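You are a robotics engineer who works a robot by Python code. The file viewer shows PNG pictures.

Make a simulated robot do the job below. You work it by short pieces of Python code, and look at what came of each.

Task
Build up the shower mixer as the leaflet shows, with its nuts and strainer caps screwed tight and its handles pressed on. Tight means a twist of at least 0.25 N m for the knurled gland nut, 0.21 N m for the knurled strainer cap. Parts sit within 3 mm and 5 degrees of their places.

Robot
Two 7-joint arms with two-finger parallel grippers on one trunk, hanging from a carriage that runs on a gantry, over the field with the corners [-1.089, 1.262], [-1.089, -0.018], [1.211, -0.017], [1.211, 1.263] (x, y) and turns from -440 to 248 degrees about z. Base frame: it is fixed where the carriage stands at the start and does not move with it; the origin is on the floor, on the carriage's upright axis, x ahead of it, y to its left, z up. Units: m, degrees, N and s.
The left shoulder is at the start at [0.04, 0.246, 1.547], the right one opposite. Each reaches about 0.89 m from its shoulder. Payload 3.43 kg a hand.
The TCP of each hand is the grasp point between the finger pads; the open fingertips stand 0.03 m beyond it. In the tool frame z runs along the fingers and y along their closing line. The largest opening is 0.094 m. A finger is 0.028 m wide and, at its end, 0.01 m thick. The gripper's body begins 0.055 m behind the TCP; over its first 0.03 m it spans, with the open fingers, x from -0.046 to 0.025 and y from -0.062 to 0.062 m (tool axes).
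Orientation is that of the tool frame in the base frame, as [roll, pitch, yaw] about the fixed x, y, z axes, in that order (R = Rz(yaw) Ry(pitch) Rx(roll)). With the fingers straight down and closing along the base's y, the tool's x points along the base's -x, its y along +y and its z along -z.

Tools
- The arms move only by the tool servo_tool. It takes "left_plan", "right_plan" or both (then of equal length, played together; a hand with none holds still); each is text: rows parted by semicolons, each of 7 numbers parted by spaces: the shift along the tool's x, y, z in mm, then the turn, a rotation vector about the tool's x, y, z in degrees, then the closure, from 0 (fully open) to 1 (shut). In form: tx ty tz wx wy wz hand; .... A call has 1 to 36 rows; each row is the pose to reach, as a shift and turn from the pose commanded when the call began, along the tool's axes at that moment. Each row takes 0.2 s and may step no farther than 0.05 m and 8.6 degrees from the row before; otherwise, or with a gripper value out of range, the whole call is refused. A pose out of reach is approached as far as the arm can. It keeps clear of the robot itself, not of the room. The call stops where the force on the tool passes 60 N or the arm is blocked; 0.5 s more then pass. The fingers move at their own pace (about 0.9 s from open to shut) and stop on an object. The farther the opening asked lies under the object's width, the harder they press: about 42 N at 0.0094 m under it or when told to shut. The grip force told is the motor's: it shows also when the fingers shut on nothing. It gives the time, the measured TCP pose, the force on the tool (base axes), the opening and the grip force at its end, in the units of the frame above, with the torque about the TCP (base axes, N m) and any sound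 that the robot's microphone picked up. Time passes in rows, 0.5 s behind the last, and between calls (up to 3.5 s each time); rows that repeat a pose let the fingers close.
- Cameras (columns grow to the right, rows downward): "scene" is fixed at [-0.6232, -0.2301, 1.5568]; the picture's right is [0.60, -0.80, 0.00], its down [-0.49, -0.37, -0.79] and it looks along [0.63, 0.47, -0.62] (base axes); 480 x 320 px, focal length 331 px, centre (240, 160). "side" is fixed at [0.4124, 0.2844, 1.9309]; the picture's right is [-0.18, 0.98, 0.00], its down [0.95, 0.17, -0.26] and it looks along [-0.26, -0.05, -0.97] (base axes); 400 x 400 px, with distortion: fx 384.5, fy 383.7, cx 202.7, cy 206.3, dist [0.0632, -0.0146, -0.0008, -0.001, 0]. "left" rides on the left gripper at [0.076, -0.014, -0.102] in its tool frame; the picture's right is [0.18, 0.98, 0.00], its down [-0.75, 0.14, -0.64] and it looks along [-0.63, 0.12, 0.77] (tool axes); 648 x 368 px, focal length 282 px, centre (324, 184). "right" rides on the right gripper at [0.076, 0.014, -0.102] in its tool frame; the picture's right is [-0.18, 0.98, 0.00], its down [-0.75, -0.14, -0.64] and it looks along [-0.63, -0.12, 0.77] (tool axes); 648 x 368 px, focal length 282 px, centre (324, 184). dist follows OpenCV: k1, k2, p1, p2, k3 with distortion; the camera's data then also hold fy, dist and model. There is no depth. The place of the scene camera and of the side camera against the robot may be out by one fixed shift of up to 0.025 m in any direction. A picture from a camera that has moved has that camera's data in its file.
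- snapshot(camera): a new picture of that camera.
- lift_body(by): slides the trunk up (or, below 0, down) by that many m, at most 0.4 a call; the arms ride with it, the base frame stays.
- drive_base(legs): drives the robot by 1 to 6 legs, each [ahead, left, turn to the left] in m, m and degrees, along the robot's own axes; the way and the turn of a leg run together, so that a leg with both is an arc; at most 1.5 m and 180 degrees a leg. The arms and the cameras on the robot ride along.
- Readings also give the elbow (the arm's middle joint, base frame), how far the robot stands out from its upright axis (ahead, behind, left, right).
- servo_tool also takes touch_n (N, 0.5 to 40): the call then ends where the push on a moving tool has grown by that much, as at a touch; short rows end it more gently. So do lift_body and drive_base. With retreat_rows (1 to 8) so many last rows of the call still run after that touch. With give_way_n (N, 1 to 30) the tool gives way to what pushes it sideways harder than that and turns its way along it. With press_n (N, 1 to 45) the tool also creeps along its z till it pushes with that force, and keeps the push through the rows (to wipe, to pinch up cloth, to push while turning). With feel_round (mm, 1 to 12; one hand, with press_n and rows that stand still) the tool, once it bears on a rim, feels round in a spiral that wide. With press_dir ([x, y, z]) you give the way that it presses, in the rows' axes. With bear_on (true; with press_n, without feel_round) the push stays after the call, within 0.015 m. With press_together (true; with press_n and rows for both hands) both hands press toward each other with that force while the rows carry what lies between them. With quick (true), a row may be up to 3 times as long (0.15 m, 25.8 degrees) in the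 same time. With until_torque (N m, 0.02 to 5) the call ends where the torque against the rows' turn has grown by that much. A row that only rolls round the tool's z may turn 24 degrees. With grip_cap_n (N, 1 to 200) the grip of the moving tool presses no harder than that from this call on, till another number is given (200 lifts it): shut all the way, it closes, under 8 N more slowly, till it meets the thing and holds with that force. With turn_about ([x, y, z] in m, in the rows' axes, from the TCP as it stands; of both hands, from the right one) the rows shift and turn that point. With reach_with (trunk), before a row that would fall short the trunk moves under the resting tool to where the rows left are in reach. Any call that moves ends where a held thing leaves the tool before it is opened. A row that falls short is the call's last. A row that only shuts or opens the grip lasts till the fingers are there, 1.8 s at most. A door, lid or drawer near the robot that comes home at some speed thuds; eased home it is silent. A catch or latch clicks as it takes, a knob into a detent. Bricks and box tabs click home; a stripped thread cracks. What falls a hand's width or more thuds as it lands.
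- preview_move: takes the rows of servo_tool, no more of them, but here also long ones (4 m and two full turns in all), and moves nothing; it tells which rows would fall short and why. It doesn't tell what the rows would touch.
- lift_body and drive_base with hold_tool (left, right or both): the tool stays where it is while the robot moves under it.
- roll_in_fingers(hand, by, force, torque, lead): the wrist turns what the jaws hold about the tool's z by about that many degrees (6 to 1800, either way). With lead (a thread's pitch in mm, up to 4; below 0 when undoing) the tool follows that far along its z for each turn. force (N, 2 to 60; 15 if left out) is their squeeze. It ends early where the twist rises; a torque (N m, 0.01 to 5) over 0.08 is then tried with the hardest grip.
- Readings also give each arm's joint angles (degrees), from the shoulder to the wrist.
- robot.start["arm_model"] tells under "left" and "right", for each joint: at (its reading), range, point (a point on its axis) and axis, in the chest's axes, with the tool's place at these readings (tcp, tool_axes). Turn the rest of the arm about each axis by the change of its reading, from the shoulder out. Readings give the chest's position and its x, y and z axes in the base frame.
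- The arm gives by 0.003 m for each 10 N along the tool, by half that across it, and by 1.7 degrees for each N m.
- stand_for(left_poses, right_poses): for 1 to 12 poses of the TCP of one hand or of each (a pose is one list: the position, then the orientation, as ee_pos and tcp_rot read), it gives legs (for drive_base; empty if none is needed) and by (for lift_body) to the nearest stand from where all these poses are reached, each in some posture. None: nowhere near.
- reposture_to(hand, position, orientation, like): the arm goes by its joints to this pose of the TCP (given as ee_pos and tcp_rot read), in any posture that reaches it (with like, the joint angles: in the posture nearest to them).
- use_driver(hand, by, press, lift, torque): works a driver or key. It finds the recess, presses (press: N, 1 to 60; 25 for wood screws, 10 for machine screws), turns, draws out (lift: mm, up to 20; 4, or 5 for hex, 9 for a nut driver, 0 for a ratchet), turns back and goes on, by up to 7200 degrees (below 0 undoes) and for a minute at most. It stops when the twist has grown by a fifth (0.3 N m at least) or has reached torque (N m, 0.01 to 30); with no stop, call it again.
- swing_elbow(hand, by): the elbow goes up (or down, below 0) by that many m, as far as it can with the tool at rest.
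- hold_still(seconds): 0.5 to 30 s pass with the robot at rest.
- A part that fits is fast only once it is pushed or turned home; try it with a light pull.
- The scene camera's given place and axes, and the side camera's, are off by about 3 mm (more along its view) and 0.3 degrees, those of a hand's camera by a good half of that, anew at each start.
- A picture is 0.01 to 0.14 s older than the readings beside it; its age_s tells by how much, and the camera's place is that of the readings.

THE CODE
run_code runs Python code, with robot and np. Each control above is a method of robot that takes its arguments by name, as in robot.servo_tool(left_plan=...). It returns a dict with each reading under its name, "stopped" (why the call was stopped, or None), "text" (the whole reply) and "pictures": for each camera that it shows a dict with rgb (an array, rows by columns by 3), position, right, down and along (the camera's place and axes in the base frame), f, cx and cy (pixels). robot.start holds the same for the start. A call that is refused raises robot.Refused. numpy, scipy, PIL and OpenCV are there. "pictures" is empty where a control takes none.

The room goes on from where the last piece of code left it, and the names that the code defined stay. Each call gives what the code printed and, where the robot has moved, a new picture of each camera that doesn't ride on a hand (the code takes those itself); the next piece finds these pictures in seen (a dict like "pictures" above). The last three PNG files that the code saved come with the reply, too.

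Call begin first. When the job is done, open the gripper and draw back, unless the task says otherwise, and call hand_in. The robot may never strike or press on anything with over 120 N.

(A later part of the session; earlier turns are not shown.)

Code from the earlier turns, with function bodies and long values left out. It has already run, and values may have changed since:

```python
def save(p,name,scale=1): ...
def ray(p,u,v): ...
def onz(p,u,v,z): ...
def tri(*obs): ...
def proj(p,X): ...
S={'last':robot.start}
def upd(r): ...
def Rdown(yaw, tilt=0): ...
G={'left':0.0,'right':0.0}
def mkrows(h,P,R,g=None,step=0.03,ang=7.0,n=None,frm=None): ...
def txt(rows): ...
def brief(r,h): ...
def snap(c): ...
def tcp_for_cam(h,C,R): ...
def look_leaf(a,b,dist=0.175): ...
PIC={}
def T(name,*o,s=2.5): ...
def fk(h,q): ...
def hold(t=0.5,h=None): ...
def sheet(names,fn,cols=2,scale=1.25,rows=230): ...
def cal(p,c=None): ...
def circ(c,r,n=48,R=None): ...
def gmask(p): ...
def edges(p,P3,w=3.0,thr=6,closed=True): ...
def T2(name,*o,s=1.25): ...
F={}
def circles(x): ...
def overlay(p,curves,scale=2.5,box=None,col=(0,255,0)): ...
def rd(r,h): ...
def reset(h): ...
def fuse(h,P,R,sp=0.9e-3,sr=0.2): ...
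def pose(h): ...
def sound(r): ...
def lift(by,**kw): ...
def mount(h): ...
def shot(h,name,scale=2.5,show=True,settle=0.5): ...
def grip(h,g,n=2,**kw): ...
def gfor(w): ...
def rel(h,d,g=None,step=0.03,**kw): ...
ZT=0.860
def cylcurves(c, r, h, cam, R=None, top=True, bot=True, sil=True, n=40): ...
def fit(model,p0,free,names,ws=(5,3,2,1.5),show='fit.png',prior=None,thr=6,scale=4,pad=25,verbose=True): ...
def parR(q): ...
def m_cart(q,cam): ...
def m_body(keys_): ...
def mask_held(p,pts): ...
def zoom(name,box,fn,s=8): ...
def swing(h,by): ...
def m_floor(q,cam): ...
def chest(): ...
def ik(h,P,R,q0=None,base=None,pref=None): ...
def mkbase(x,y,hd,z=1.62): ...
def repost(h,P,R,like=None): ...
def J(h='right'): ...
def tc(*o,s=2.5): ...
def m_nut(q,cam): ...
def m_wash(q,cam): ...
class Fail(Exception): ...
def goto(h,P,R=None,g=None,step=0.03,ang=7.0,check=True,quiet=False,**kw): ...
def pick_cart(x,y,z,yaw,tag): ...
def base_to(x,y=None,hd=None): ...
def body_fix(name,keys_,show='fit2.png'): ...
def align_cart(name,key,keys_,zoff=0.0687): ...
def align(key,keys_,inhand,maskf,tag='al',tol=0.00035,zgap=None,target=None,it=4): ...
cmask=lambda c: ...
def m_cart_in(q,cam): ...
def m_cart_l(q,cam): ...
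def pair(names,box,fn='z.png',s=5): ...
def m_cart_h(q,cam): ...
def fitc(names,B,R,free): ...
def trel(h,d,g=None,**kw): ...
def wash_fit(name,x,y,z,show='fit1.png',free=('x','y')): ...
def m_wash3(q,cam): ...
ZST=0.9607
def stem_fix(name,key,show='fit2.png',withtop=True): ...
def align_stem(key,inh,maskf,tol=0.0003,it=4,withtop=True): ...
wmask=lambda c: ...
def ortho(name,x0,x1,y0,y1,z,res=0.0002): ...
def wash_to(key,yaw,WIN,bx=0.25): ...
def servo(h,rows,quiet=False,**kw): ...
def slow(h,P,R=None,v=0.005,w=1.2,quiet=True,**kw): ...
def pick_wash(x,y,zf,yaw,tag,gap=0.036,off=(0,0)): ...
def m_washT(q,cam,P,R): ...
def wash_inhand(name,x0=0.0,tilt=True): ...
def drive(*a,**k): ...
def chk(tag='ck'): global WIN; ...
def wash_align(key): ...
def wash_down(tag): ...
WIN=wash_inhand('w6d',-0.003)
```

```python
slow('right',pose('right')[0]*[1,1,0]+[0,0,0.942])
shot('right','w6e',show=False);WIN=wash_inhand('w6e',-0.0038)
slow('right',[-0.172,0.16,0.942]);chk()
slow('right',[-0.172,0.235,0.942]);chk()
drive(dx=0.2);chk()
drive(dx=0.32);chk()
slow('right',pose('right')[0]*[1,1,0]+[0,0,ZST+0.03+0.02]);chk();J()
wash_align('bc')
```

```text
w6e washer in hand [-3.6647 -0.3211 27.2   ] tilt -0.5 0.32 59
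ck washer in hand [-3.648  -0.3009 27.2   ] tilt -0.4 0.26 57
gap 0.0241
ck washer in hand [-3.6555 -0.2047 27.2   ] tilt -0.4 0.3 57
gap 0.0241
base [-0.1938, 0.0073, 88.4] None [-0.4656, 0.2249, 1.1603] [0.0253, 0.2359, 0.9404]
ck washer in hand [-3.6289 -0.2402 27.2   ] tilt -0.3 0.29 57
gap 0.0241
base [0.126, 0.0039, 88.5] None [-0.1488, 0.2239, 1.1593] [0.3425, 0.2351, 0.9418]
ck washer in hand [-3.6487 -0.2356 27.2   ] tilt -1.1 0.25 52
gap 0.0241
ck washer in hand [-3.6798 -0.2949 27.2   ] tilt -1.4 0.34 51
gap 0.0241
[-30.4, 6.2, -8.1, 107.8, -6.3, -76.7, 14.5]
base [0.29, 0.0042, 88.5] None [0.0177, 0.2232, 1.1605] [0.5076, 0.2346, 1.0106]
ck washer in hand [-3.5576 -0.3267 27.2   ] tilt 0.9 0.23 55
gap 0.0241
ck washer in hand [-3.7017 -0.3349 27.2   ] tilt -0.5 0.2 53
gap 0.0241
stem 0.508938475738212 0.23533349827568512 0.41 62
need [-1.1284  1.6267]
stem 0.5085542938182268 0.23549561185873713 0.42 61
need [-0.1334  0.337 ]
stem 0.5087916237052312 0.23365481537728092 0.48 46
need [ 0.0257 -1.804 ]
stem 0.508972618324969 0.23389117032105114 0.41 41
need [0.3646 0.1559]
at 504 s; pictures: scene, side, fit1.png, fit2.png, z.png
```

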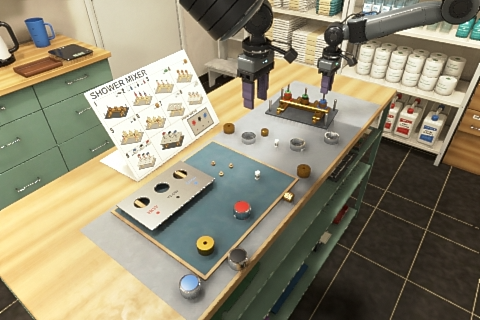

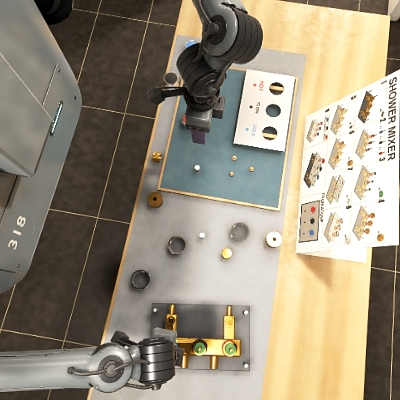

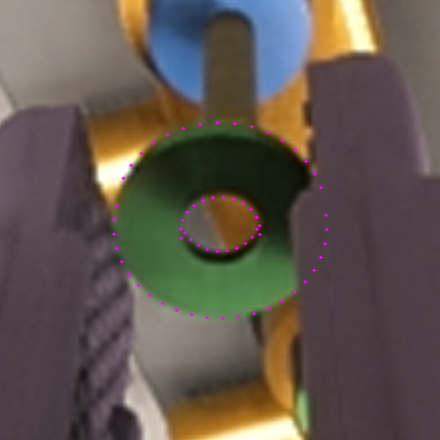

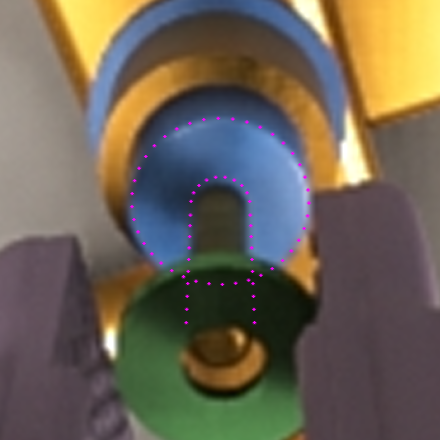

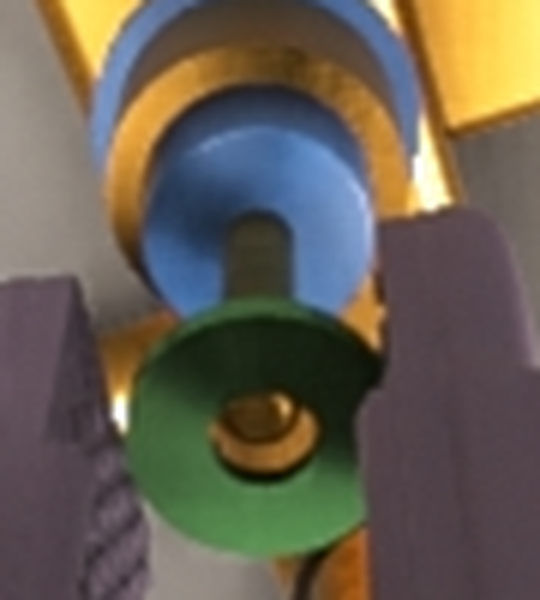

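```python
trel('right',[0,-0.55,0],quiet=True)
r=rel('right',[0,0,-0.009],step=0.001,touch_n=2)
shot('right','w1g',show=False);zoom('w1g',(280,70,370,170),'z.png',5)
v=wash_inhand('w1g',WIN[0])
if not r['stopped'] and abs(v[0]-WIN[0])<0.001: wash_down('w6h')
```

```text
right t 507.2 pos [0.5097, 0.2308, 0.9836] rot [179.8, 0.0, -89.8] F [-0.6, 0.0, 1.1] M [0.0, 0.02, 0.0] gap 0.024 gf 15.4 stop None
w1g washer in hand [-3.5879 -0.4604 27.2   ] tilt -0.4 0.22 46
right t 514.2 pos [0.5092, 0.2295, 0.9557] rot [179.8, 0.0, -89.8] F [0.1, -0.7, 0.9] M [0.03, -0.02, -0.01] gap 0.024 gf 15.7 stop stopped in row 30 (right hand): the force on the tool changed by as much as was asked; the commanded pose now lies on the row's line, as far along as the tool got
   >> stopped in row 30 (right hand): the force on the tool changed by as much as was asked; the commanded pose now lies on the row's line, as far along as the tool got
tip z 0.9257
at 517 s; pictures: scene, side, z.png, fit1.png, z2.png
```

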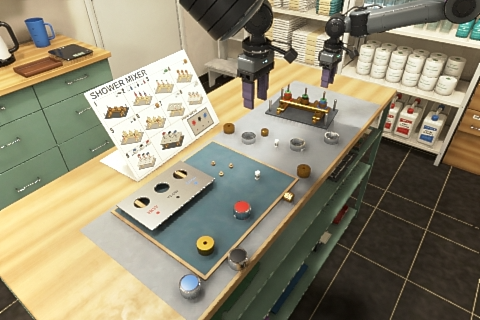

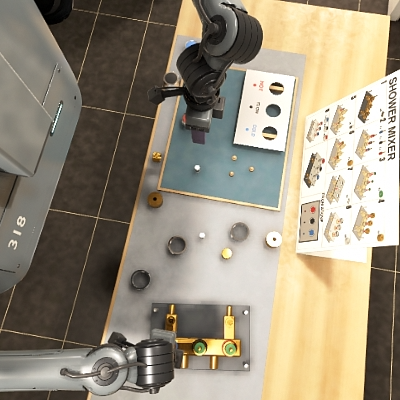

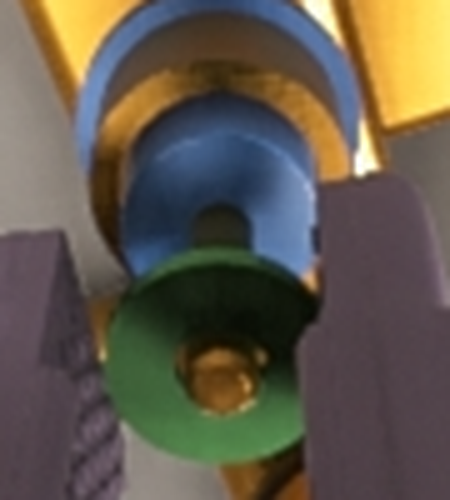

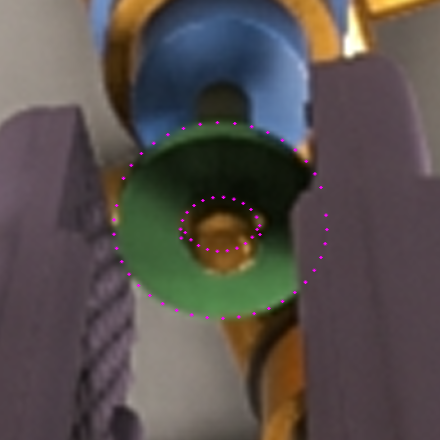

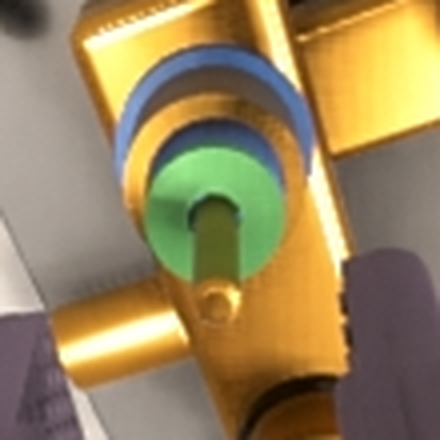

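```python
goto('right',[0.47,0.2,1.03],Rdown(90),g=gfor(0.06),quiet=True)
base_to(-0.08,0.0)
goto('right',[0.134,0.112,0.97],Rdown(100),quiet=True);J()
shot('right','n0',show=False)
goto('right',[0.134,0.112,0.96],Rdown(170),quiet=True);J()
shot('right','n1')
qn=fit(m_nut,dict(x=0.134,y=0.112,z=ZT,h=0.024,r=0.021,ri=0.005),['x','y','h','r','ri'],['n0','n1','a5','g0'])
```

```text
base [-0.0715, -0.0, 88.4] None [-0.3437, 0.2209, 1.1594] [0.1079, 0.1945, 1.03]
[-40.7, 20.4, -22.5, 106.9, 0.5, -62.1, 18.1]
[-24.6, 38.5, -44.2, 104.0, -12.8, -59.3, -14.9]
{'x': 0.1333, 'y': 0.1117, 'z': 0.86, 'h': 0.0239, 'r': 0.0211, 'ri': 0.005, '_med': 0.4341, '_n': 321.0}
at 525 s; pictures: scene, side, n1.png, fit.png
```

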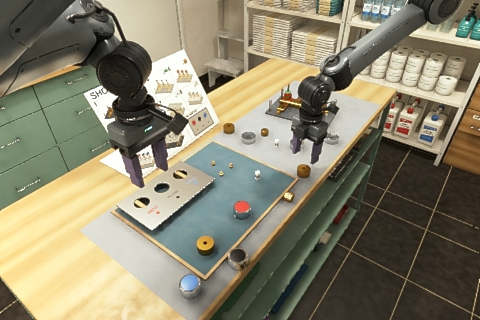

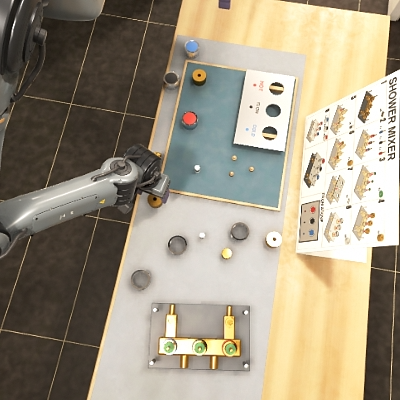

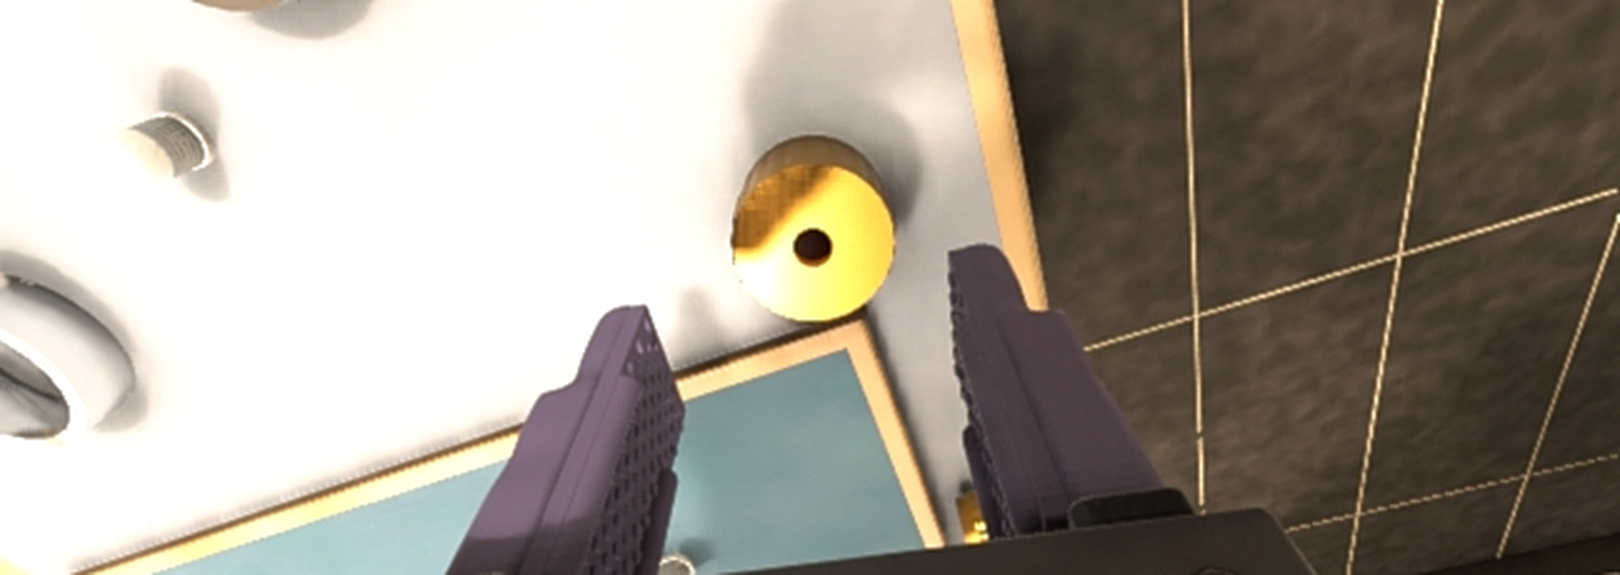

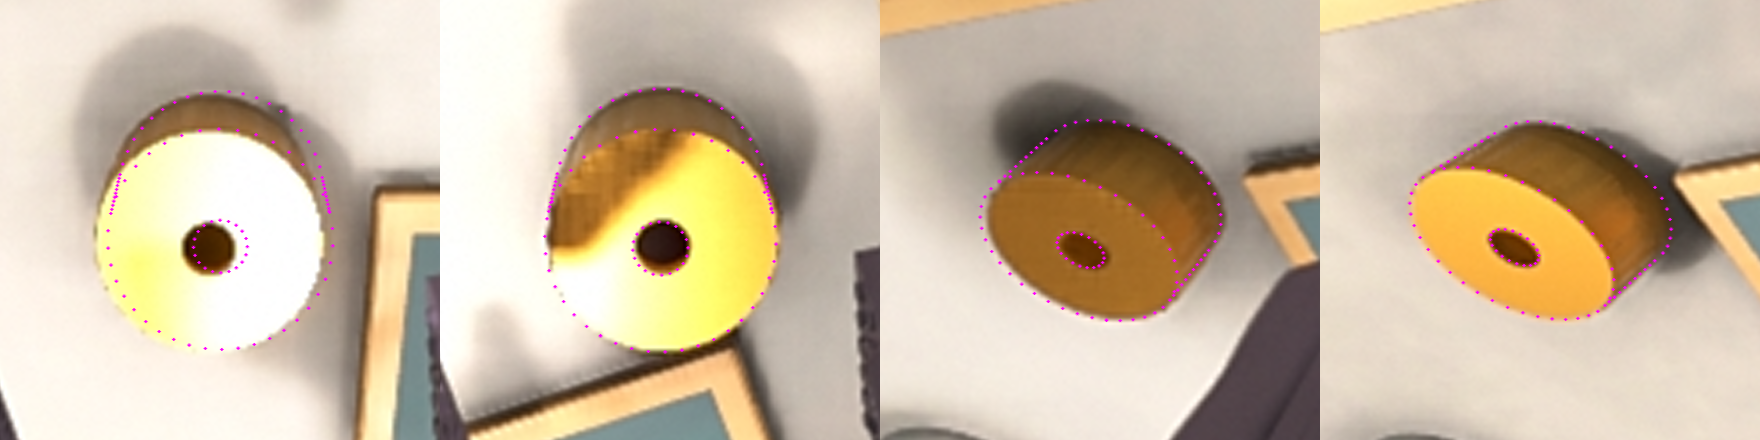

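```python
NUT=dict(h=0.024,r=0.0211,ri=0.005)
def pick_round(model,dims,x,y,z,yaw,tipz,gap,tag,cap=200,hover=0.03,lift_=0.03,top=None,yoff=-0.0003):
    top=dims['h'] if top is None else top
    R=Rdown(yaw)
    goto('right',[x,y,z+top+0.03+hover],R,g=gfor(gap),quiet=True);grip('right',gfor(gap),quiet=True)
    shot('right',tag+'a',show=False);q=fit(model,dict(dims,x=x,y=y,z=z),['x','y'],[tag+'a'],show=None,verbose=False)
    if np.hypot(q['x']-x,q['y']-y)>0.006: raise Fail('far %s'%q)
    goto('right',[q['x'],q['y'],z+top+0.03+0.006],R,quiet=True,step=0.01)
    for i in range(5):
        shot('right',tag+'b',show=False);q=fit(model,q,['x','y'],[tag+'b'],ws=(4,3,2,1.5),show='fit1.png',verbose=False)
        P,Rr=pose('right');d=(np.array([q['x'],q['y'],0])-P-Rr.apply([0,yoff,z*0+P[2]-z-top/2]))[:2];print('off',d*1000,round(q['_med'],2),q['_n'])
        if np.linalg.norm(d)>0.004: raise Fail('off')
        if i==0:
            rel('right',[*d,0],quiet=True);P,Rr=pose('right')
            r=goto('right',[P[0],P[1],z+tipz+0.03],R,step=0.004,quiet=True,touch_n=5)
            if r['stopped']: raise Fail('hit')
        elif np.linalg.norm(d)>0.00035 and i<4: rel('right',[*d,0],quiet=True)
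        else: break
    r=grip('right',1.0,grip_cap_n=cap)
    zo=pose('right')[0][2]-z
    slow('right',pose('right')[0]+[0,0,lift_],v=0.008)
    return inhand(model,dims,zo,tag+'c')
def inhand(model,dims,zo,tag,x0=0,free=('x','y')):
    p=shot('right',tag,show=False);P,R=p['tcp'];b=P+R.apply([x0,0,zo])
    q=fit(model,dict(dims,x=b[0],y=b[1],z=b[2]),list(free),[tag],ws=(4,3,2,1.5),show='fit2.png',verbose=False)
    v=R.inv().apply(np.array([q['x'],q['y'],q['z']])-P);print('in hand',v*1000,round(q['_med'],2),q['_n'],'gap',S['last']['right_finger_gap'],'F',S['last'].get('right_mean force'));return v
NIN=pick_round(m_nut,NUT,qn['x'],qn['y'],ZT,170,0.002,0.056,'n2')
```

```text
off [ 0.803  -0.7723] 0.33 92
off [-0.5177 -0.0741] 0.46 90
off [-0.5544  0.009 ] 0.49 87
off [ 0.9467 -0.2601] 0.53 87
off [-0.4832 -0.0106] 0.55 91
right t 535.4 pos [0.1344, 0.1115, 0.892] rot [-179.8, -0.1, -10.2] F [-0.5, 0.7, 0.0] M [0.01, 0.02, 0.02] gap 0.04 gf 41.9 stop None
in hand [-0.6968 -0.2952 32.2088] 0.32 65 gap 0.04 F [0.01, 0.21, -0.97]
at 537 s; pictures: scene, side, fit1.png, fit2.png
```

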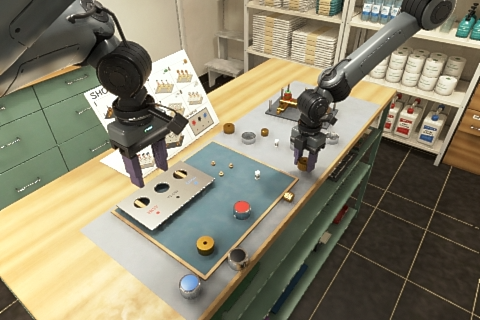

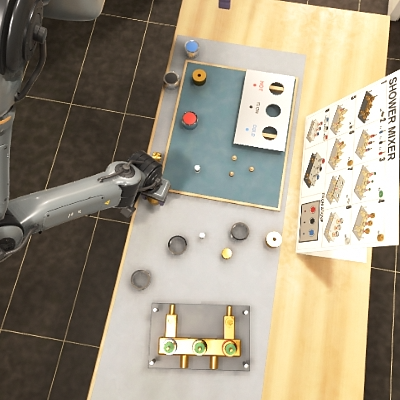

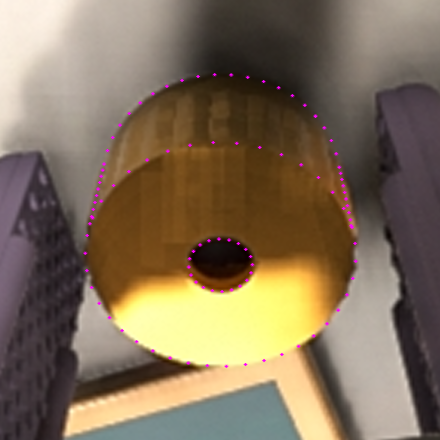

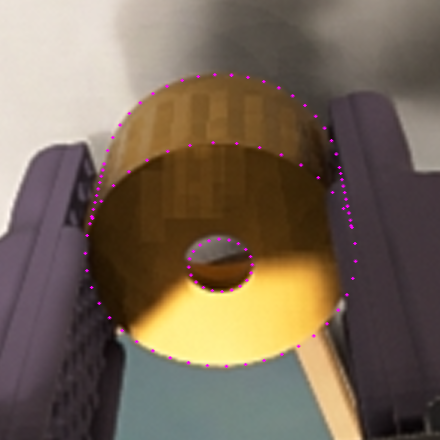

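```python
def m_stemw(key,withtop=True):
    def m(q,cam):
        c=np.array([q['x'],q['y'],0.893])
        return cylcurves(c+[0,0,0.035],0.004,0.0325,cam,n=20,top=withtop,bot=False)+cylcurves(np.r_[F[key][:2]+[q['dx'],q['dy']],0.897],0.017,0.018,cam,bot=False,sil=False)
    return m
def m_body2(keys_,skip_inner=('bc','bm','bh')):
    def m(q,cam):
        d=np.array([q['dx'],q['dy'],q.get('dz',0)]);out=[]
        for k in keys_:
            if k[0]=='b':
                out+=cylcurves(F[k]+d,0.017,0.02,cam,top=False,sil=False,n=48)[:1] if False else [(F[k]+d+0.017*np.stack([np.cos(a),np.sin(a),0*a],1),False) for a in [np.arctan2(*(cam-F[k])[[1,0]])+np.linspace(-1.7,1.7,30)]]
            else:
                for r in {'i':[0.0072,0.0106],'p':[0.0046]}[k[0]]: out.append((circ(F[k]+d,r,24),True))
        return out
    return m
def body_fix(name,keys_,show='fit2.png'):
    qb=fit(m_body2(keys_),dict(dx=0,dy=0,dz=0),['dx','dy','dz'],[name],ws=(3,2,1.5),show=show,verbose=False)
    D=np.array([qb['dx'],qb['dy'],qb['dz']]);print('body seen at',D*1000,'med',round(qb['_med'],2),qb['_n']);return D
slow('right',[0.15,0.25,1.03],v=0.012,w=3)
base_to(0.25,0.0)
R=Rdown(190)
slow('right',np.r_[(F['bh']-R.apply(NIN))[:2],1.03],R,v=0.012,w=3);J()
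rows=[[0,0,80,0,0,0,1]]+[[0,0,80,0,0,a,1] for a in range(20,301,20)]
print(robot.preview_move(right_plan=txt(rows))['text'])
v=inhand(m_nut,NUT,NIN[2],'n3');save(PIC['n3']['rgb'][:230],'n3.png',2.5)
```

```text
base [0.2488, 0.0038, 88.5] None [-0.0252, 0.2207, 1.1603] [0.4711, 0.251, 1.0302]
[4.9, 15.7, -11.0, 82.9, -73.7, -73.1, -18.5]
every row is in reach
in hand [-0.6625 -0.3901 32.2071] 0.45 78 gap 0.04 F [-0.24, 0.14, -0.89]
at 547 s; pictures: scene, side, fit2.png, n3.png
```

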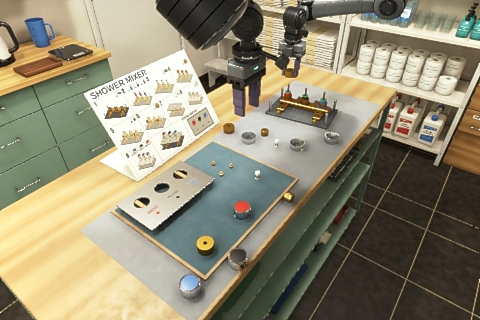

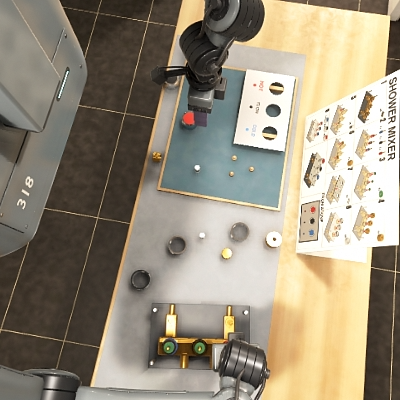

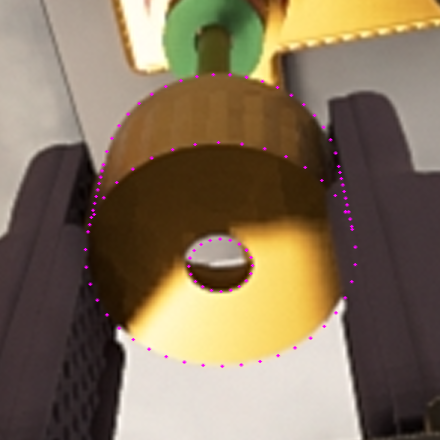

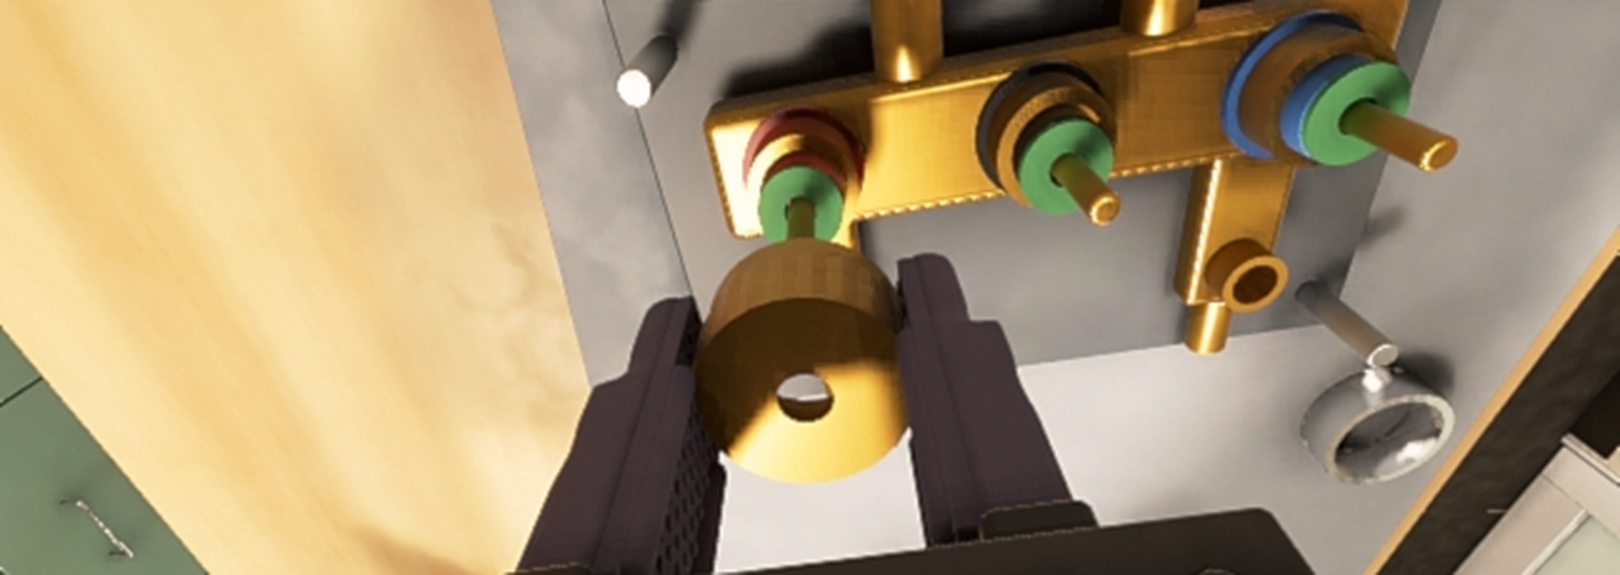

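```python
nmask=lambda c:[circ(c,0.0211),circ(c+[0,0,0.024],0.0211)]
ALL=['bc','bm','bh','ic','ih','p1','p2','p3','p4']
def to_z(z,v=0.005,**kw):
    P,R=pose('right');return slow('right',[P[0],P[1],z],v=v,**kw)
align('bh',ALL,NIN,nmask,it=3,tol=0.0008)
to_z(0.945+NIN[2])
align('bh',ALL,NIN,nmask,it=5,tol=0.0004);J()
r=rel('right',[0,0,-0.018],step=0.001,touch_n=3)
print('nut bottom',pose('right')[0][2]-NIN[2])
shot('right','n4');
```

```text
body seen at [-0.3331 -0.2111 -0.1946] med 0.2 175
need [  1.2863   1.5627 -81.957 ]
body seen at [-0.4825 -0.0865 -0.3155] med 0.21 171
need [ -0.1932  -0.6385 -82.0832]
body seen at [-0.5344  0.5135 -0.8002] med 0.26 185
need [ -0.2178  -0.0329 -29.6531]
[7.0, 20.3, -22.7, 74.9, -54.6, -63.4, -28.4]
right t 555.6 pos [0.4862, 0.3825, 0.9587] rot [179.8, -0.1, 9.8] F [-0.8, -0.1, -1.2] M [0.01, 0.02, 0.0] gap 0.04 gf 42.2 stop None
nut bottom 0.9263687661484692
at 556 s; pictures: scene, side, fit2.png, n4.png
```

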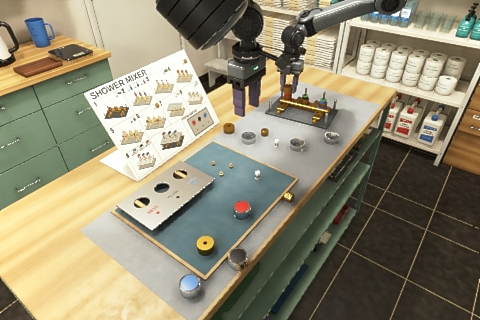

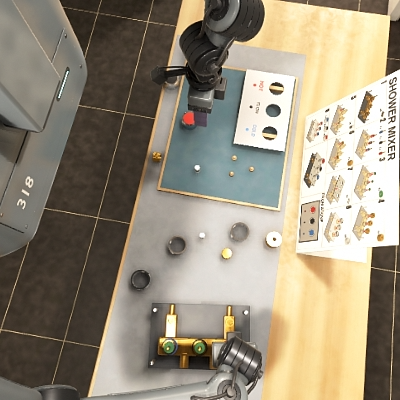

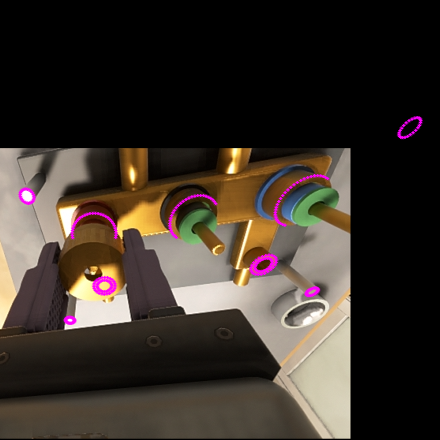

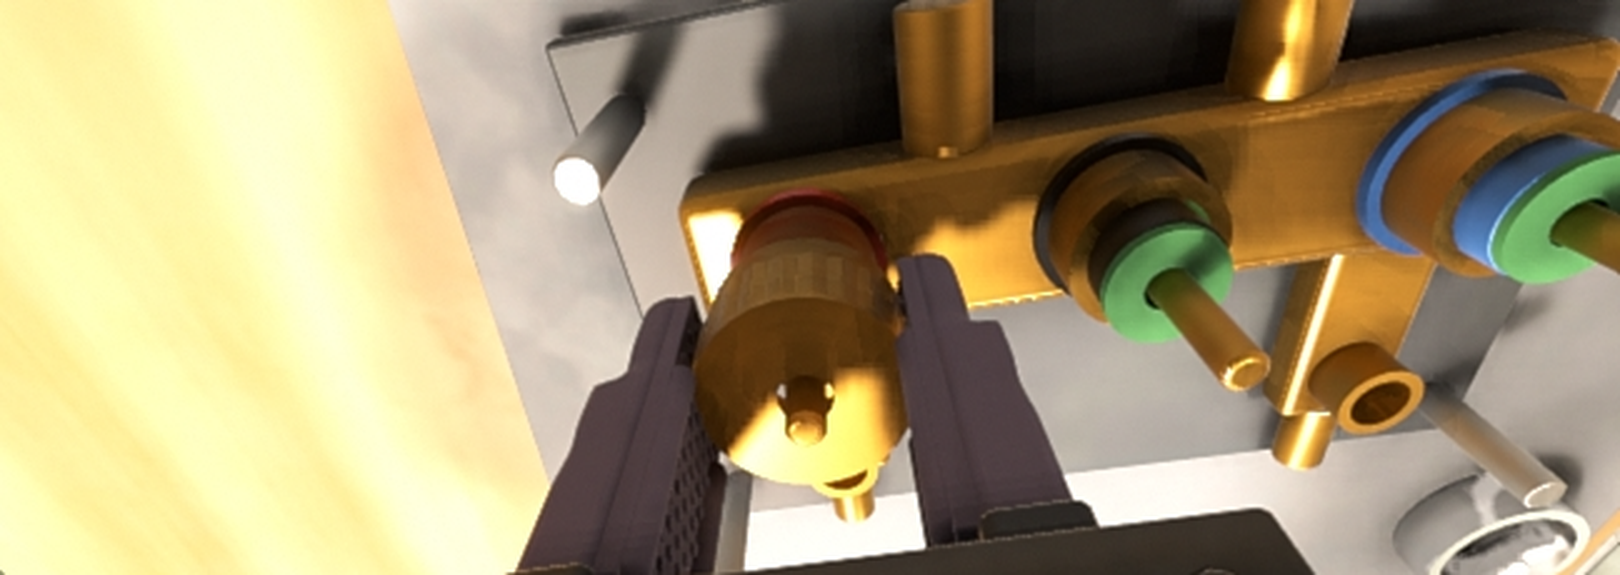

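```python
align('bh',ALL,NIN,nmask,it=3,tol=0.0005)
r=rel('right',[0,0,-0.022],step=0.001,touch_n=4)
print('nut bottom',pose('right')[0][2]-NIN[2]);J()
shot('right','n5',show=False);zoom('n5',(250,50,400,210),'z.png',5)
print(S['last']['text'])
```

```text
body seen at [-0.8311  0.4119 -1.6967] med 0.23 157
need [ -0.7459  -0.3531 -12.9822]
body seen at [-0.8917  0.2845 -0.8396] med 0.2 155
need [ -0.2929  -0.0444 -12.2798]
right t 561.8 pos [0.4869, 0.3816, 0.9439] rot [179.9, 0.1, 9.4] F [0.2, -0.4, 0.6] M [0.07, 0.02, -0.25] gap 0.0386 gf 41.9 stop stopped in row 17 (right hand): the force on the tool changed by as much as was asked; the commanded pose now lies on the row's line, as far along as the tool got
   >> stopped in row 17 (right hand): the force on the tool changed by as much as was asked; the commanded pose now lies on the row's line, as far along as the tool got
nut bottom 0.9116911988032775
[8.9, 20.6, -28.2, 68.3, -46.0, -58.2, -32.8]
time: 562.3
left_ee_pos: [-0.0247, 0.2206, 1.1603]
left_tcp_rot: [-180.0, -0.2, -89.6]
left_wrist_force: [-0.1, 0.7, -0.1]
left_mean force: [-0.19, 0.03, -0.12]
left_moment: [-0.02, -0.01, -0.03]
left_finger_gap: 0.0502
left_gripper_force: 0.0
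left_joint angles: [7.7, 62.6, -45.1, 132.9, -84.0, -43.8, 145.6]
left_elbow: [-0.2849, 0.1026, 1.4472]
right_ee_pos: [0.4869, 0.3816, 0.9439]
right_tcp_rot: [179.9, 0.1, 9.4]
right_wrist_force: [-0.1, -0.2, 0.1]
right_mean force: [-0.32, -0.6, 0.32]
right_moment: [0.01, 0.02, -0.51]
right_finger_gap: 0.0386
right_gripper_force: 42.2
right_joint angles: [8.9, 20.6, -28.2, 68.3, -46.0, -58.2, -32.8]
right_elbow: [0.6035, 0.1117, 1.3033]
trunk travel left (down, up): [-0.773, 0.008]
robot x, y, heading: [0.2486, 0.0047, 88.5]
stands out: [0.438, 0.094, 0.616, 0.429]
chest position: [0.2491, 0.0027, 1.62]
chest axes: [[0.0289, 0.9996, 0.0], [-0.9996, 0.0289, 0.0], [0.0, 0.0, 1.0]]
at 562 s; pictures: scene, side, fit2.png, z.png
```

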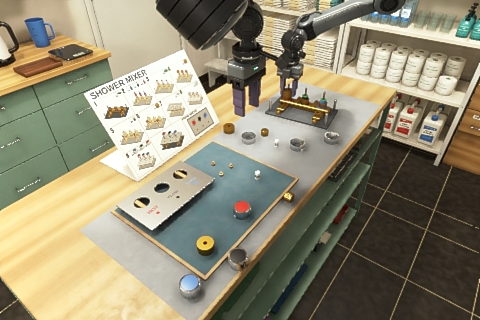

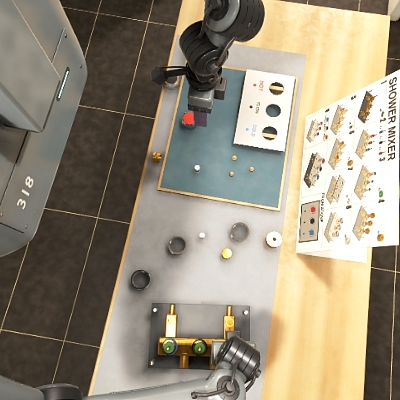

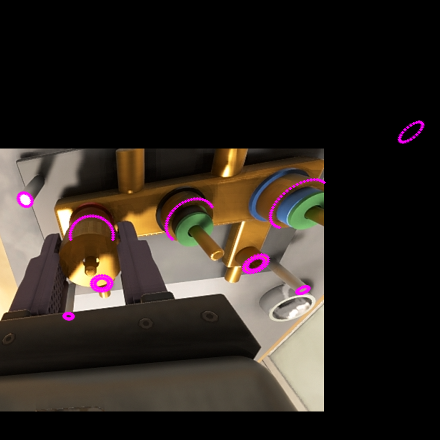

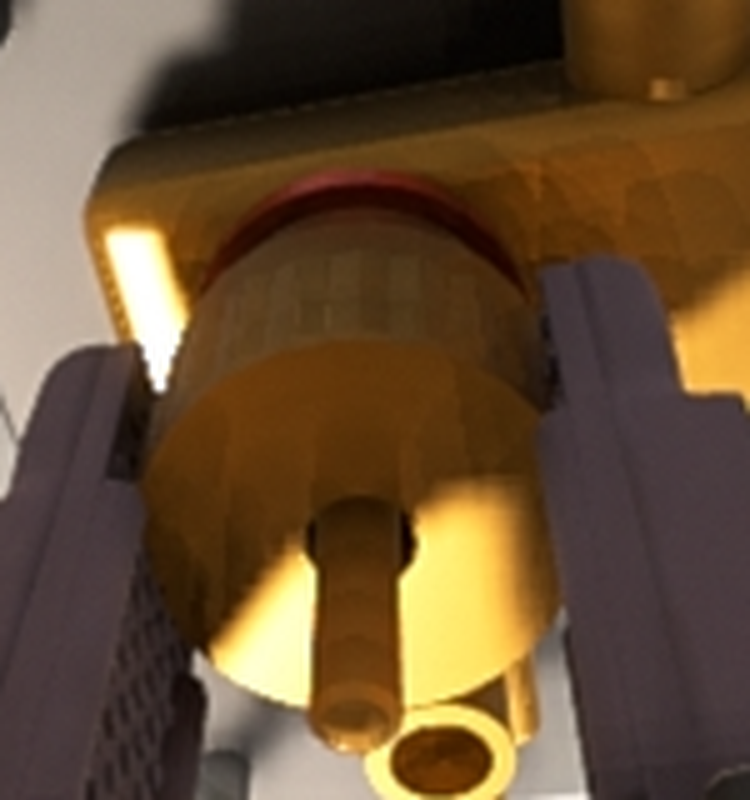

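```python
hold(1.0,'right')
grip('right',gfor(0.05))
shot('right','n6',show=False)
q=fit(m_nut,dict(NUT,x=F['bh'][0],y=F['bh'][1],z=0.9117,ax=0,ay=0),['x','y','z'],['n6'],ws=(3,2,1.5))
pair(['n5','n6'],(250,50,400,210),s=5)
```

```text
right t 563.3 pos [0.4869, 0.3816, 0.9439] rot [179.9, 0.1, 9.4] F [-0.4, -0.7, 1.3] M [0.04, 0.02, -0.58] gap 0.0386 gf 41.8 stop None
right t 564.7 pos [0.4875, 0.3808, 0.944] rot [179.8, -0.1, 9.9] F [-0.1, -0.6, -0.1] M [0.01, 0.01, 0.0] gap 0.0498 gf 0.0 stop None
{'h': 0.024, 'r': 0.0211, 'ri': 0.005, 'x': 0.485, 'y': 0.3819, 'z': 0.9125, 'ax': 0.0, 'ay': 0.0, '_med': 0.4295, '_n': 84.0}
at 565 s; pictures: scene, side, fit.png, z.png
```

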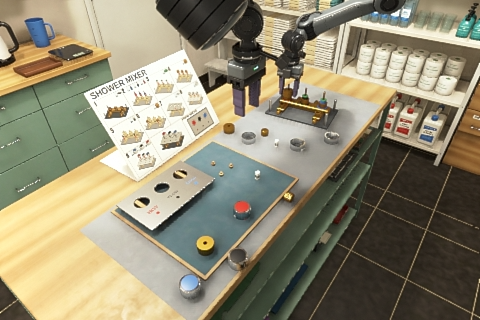

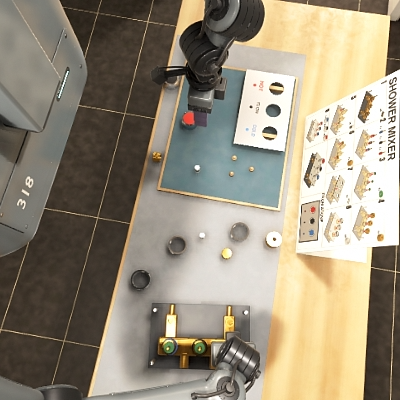

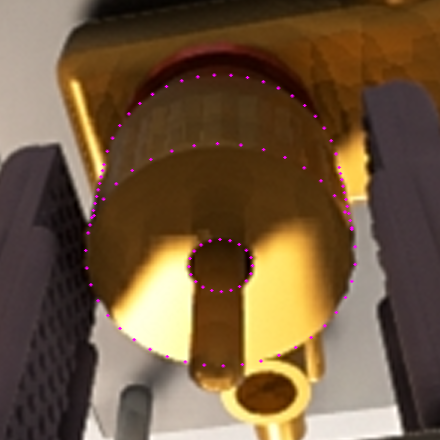

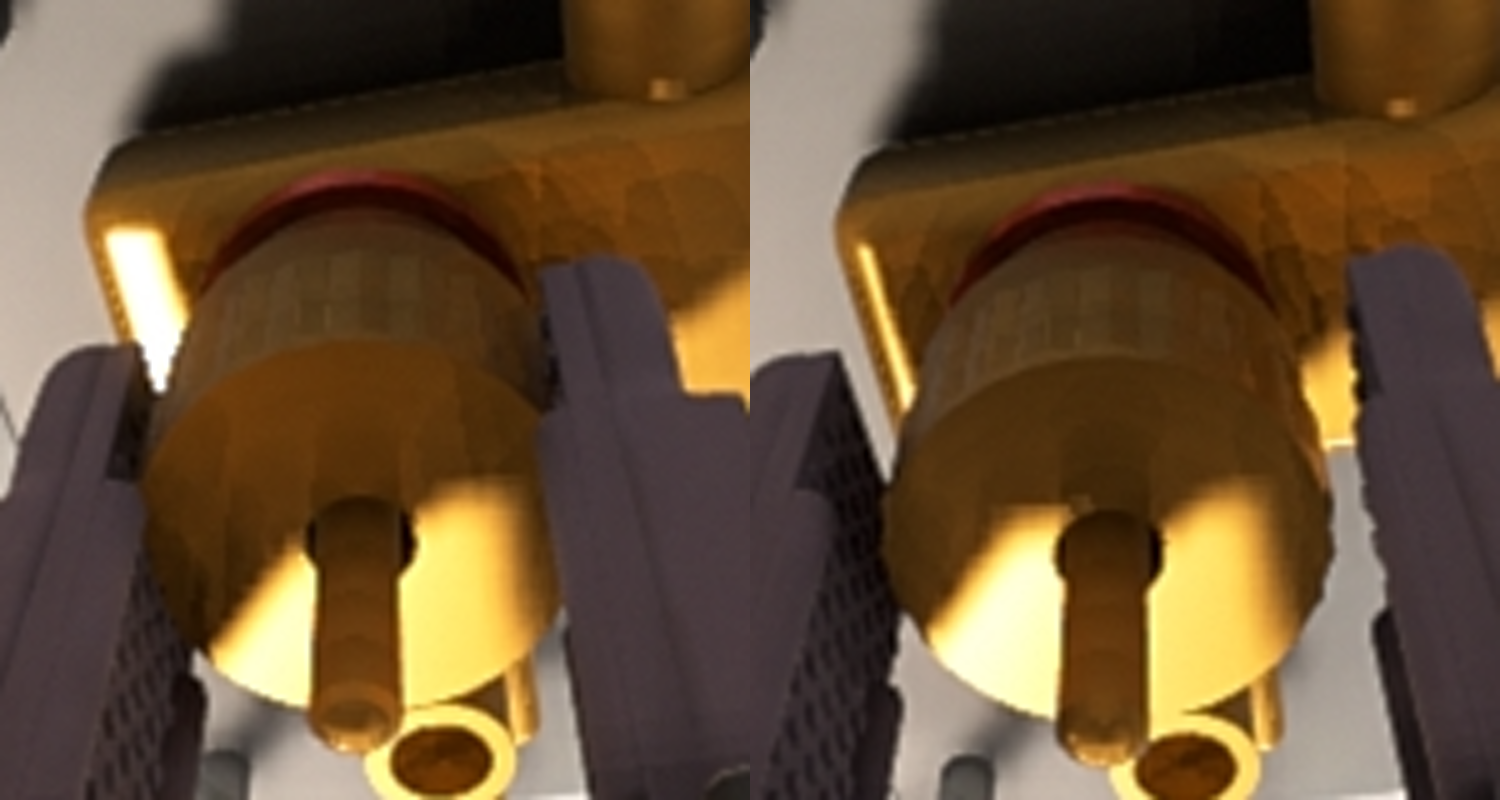

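```python
def centre_on(model,dims,x,y,z,tag='ce',it=4,tol=0.0004,yoff=-0.0003,freez=False):
    q=dict(dims,x=x,y=y,z=z)
    for i in range(it):
        shot('right',tag,show=False);q=fit(model,q,['x','y']+(['z'] if freez else []),[tag],ws=(4,3,2,1.5),show='fit1.png',verbose=False)
        P,Rr=pose('right');d=(np.array([q['x'],q['y'],0])-P-Rr.apply([0,yoff,P[2]-z-dims['h']/2]))[:2];print('off',d*1000,round(q['_med'],2),q['_n'],'z',q['z'])
        if np.linalg.norm(d)>0.005: raise Fail('off')
        if np.linalg.norm(d)<tol or i==it-1: return q
        rel('right',[*(d*(1 if i==0 else 0.7)),0],quiet=True)
def roll(by,**kw):
    r=upd(robot.roll_in_fingers(hand='right',by=by,**kw));reset('right');G['right']=gfor(r['right_finger_gap']);brief(r,'right');sound(r);J();return r
centre_on(m_nut,NUT,*F['bh'][:2],0.9117)
r=roll(180,force=15,lead=1.5,torque=0.35)
shot('right','n7',show=False)
q=fit(m_nut,dict(NUT,x=F['bh'][0],y=F['bh'][1],z=0.9117,ax=0,ay=0),['x','y','z'],['n7'],ws=(3,2,1.5))
```

```text
off [-1.9326  0.3923] 0.41 85 z 0.9117
off [0.4737 0.0482] 0.47 88 z 0.9117
off [0.4535 0.1186] 0.46 88 z 0.9117
off [0.5689 0.1038] 0.44 88 z 0.9117
right t 585.8 pos [0.486, 0.3806, 0.9443] rot [179.7, 0.0, 9.8] F [0.5, -0.8, -0.5] M [0.01, 0.02, 0.03] gap 0.0599 gf 0.0 stop None
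   >> fingers rolled: 180.0
   >> strokes: 3
[9.3, 20.9, -28.9, 67.9, -46.3, -57.7, -32.5]
{'h': 0.024, 'r': 0.0211, 'ri': 0.005, 'x': 0.4859, 'y': 0.3813, 'z': 0.9116, 'ax': 0.0, 'ay': 0.0, '_med': 0.4343, '_n': 87.0}
at 586 s; pictures: scene, side, fit1.png, fit.png
```

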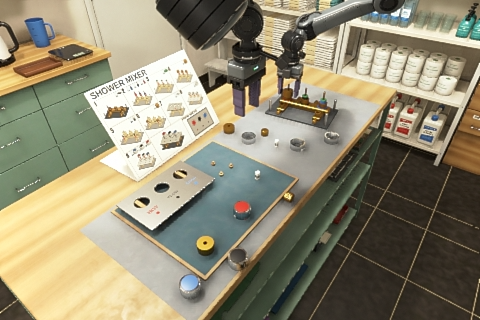

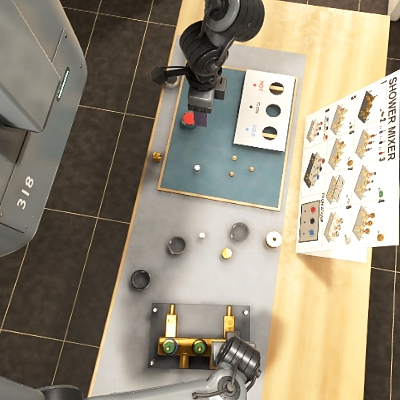

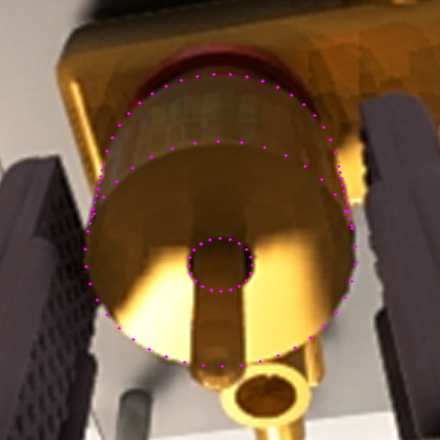

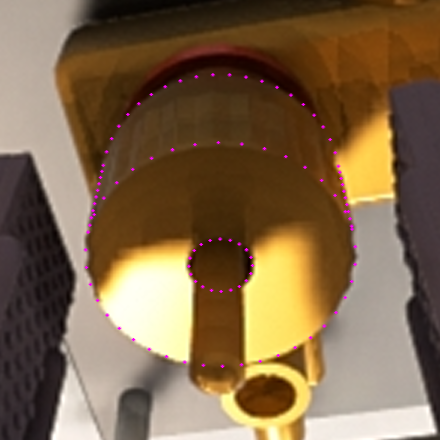

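```python
r=roll(900,force=15,lead=1.5,torque=0.35)
print(r['text'][:600])
shot('right','n8',show=False)
q=fit(m_nut,dict(NUT,x=F['bh'][0],y=F['bh'][1],z=0.910,ax=0,ay=0),['x','y','z'],['n8'],ws=(3,2,1.5))
body_fix('n8',ALL)
```

```text
right t 650.0 pos [0.4855, 0.3809, 0.9409] rot [-180.0, -0.8, 8.5] F [0.7, -0.3, 0.1] M [-0.01, 0.02, 0.0] gap 0.0587 gf 0.0 stop None
   >> fingers rolled: 900.0
   >> strokes: 7
[10.3, 21.7, -31.8, 67.7, -45.7, -56.9, -29.3]
time: 650.0
left_ee_pos: [-0.0235, 0.22, 1.1597]
left_tcp_rot: [-180.0, -0.2, -89.6]
left_wrist_force: [-0.2, -0.5, 1.1]
left_mean force: [0.09, 0.16, 0.08]
left_moment: [0.01, -0.01, 0.03]
left_finger_gap: 0.0502
left_gripper_force: 0.2
left_joint angles: [7.7, 62.6, -45.1, 133.0, -84.0, -43.8, 145.7]
left_elbow: [-0.2849, 0.1026, 1.4472]
right_ee_pos: [0.4855, 0.3809, 0.9409]
right_tcp_rot: [-180.0, -0.8, 8.5]
right_wrist_force: [0.7, -0.3, 0.1]
right_mean force: [0.1, -0.14, -0.14]
right_moment: [-0.01, 0.02, 0.0]
right_finger_gap: 0.0587
right_gripper_force: 0.0
right_joint angles: [10.3, 
{'h': 0.024, 'r': 0.0211, 'ri': 0.005, 'x': 0.4856, 'y': 0.3818, 'z': 0.9068, 'ax': 0.0, 'ay': 0.0, '_med': 0.4199, '_n': 87.0}
body seen at [-0.6519  0.6737 -1.1457] med 0.29 170
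at 651 s; pictures: scene, side, fit.png, fit2.png
```

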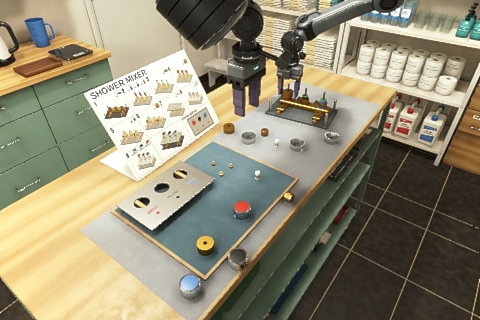

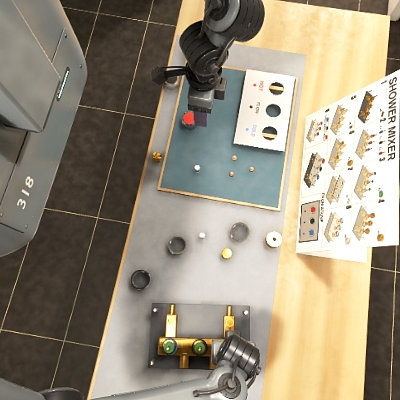

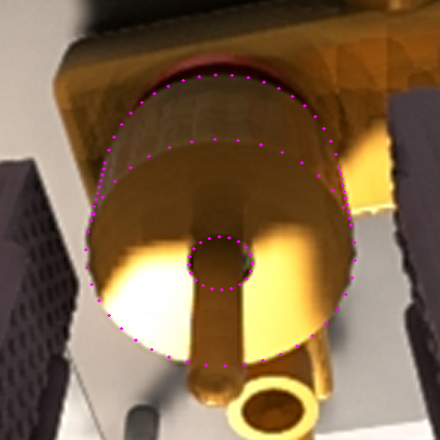

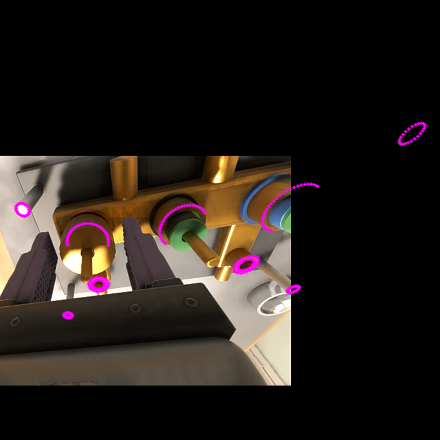

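```python
goto('right',pose('right')[0],Rdown(190),quiet=True)
centre_on(m_nut,NUT,*F['bh'][:2],0.9072,it=3)
r=roll(540,force=15,lead=1.5,torque=0.35)
shot('right','n8',show=False)
q=fit(m_nut,dict(NUT,x=F['bh'][0],y=F['bh'][1],z=0.907,ax=0,ay=0),['x','y','z'],['n8'],ws=(3,2,1.5))
body_fix('n8',ALL,show=None)
```

```text
off [-0.2046  0.0121] 0.41 86 z 0.9072
right t 665.0 pos [0.487, 0.3812, 0.9403] rot [-180.0, 0.3, -5.6] F [-0.9, 0.9, 0.4] M [0.0, 0.01, -0.01] gap 0.0599 gf 0.1 stop the twist at the wrist rose to the torque asked for
   >> fingers rolled: 2.0
   >> strokes: 2
   >> stopped: the twist at the wrist rose to the torque asked for
[8.0, 19.7, -26.3, 68.0, -44.4, -58.5, -20.8]
{'h': 0.024, 'r': 0.0211, 'ri': 0.005, 'x': 0.4864, 'y': 0.3812, 'z': 0.9076, 'ax': 0.0, 'ay': 0.0, '_med': 0.2915, '_n': 86.0}
body seen at [ 0.5107  0.2698 -0.379 ] med 0.26 149
at 666 s; pictures: scene, side, fit1.png, fit.png
```

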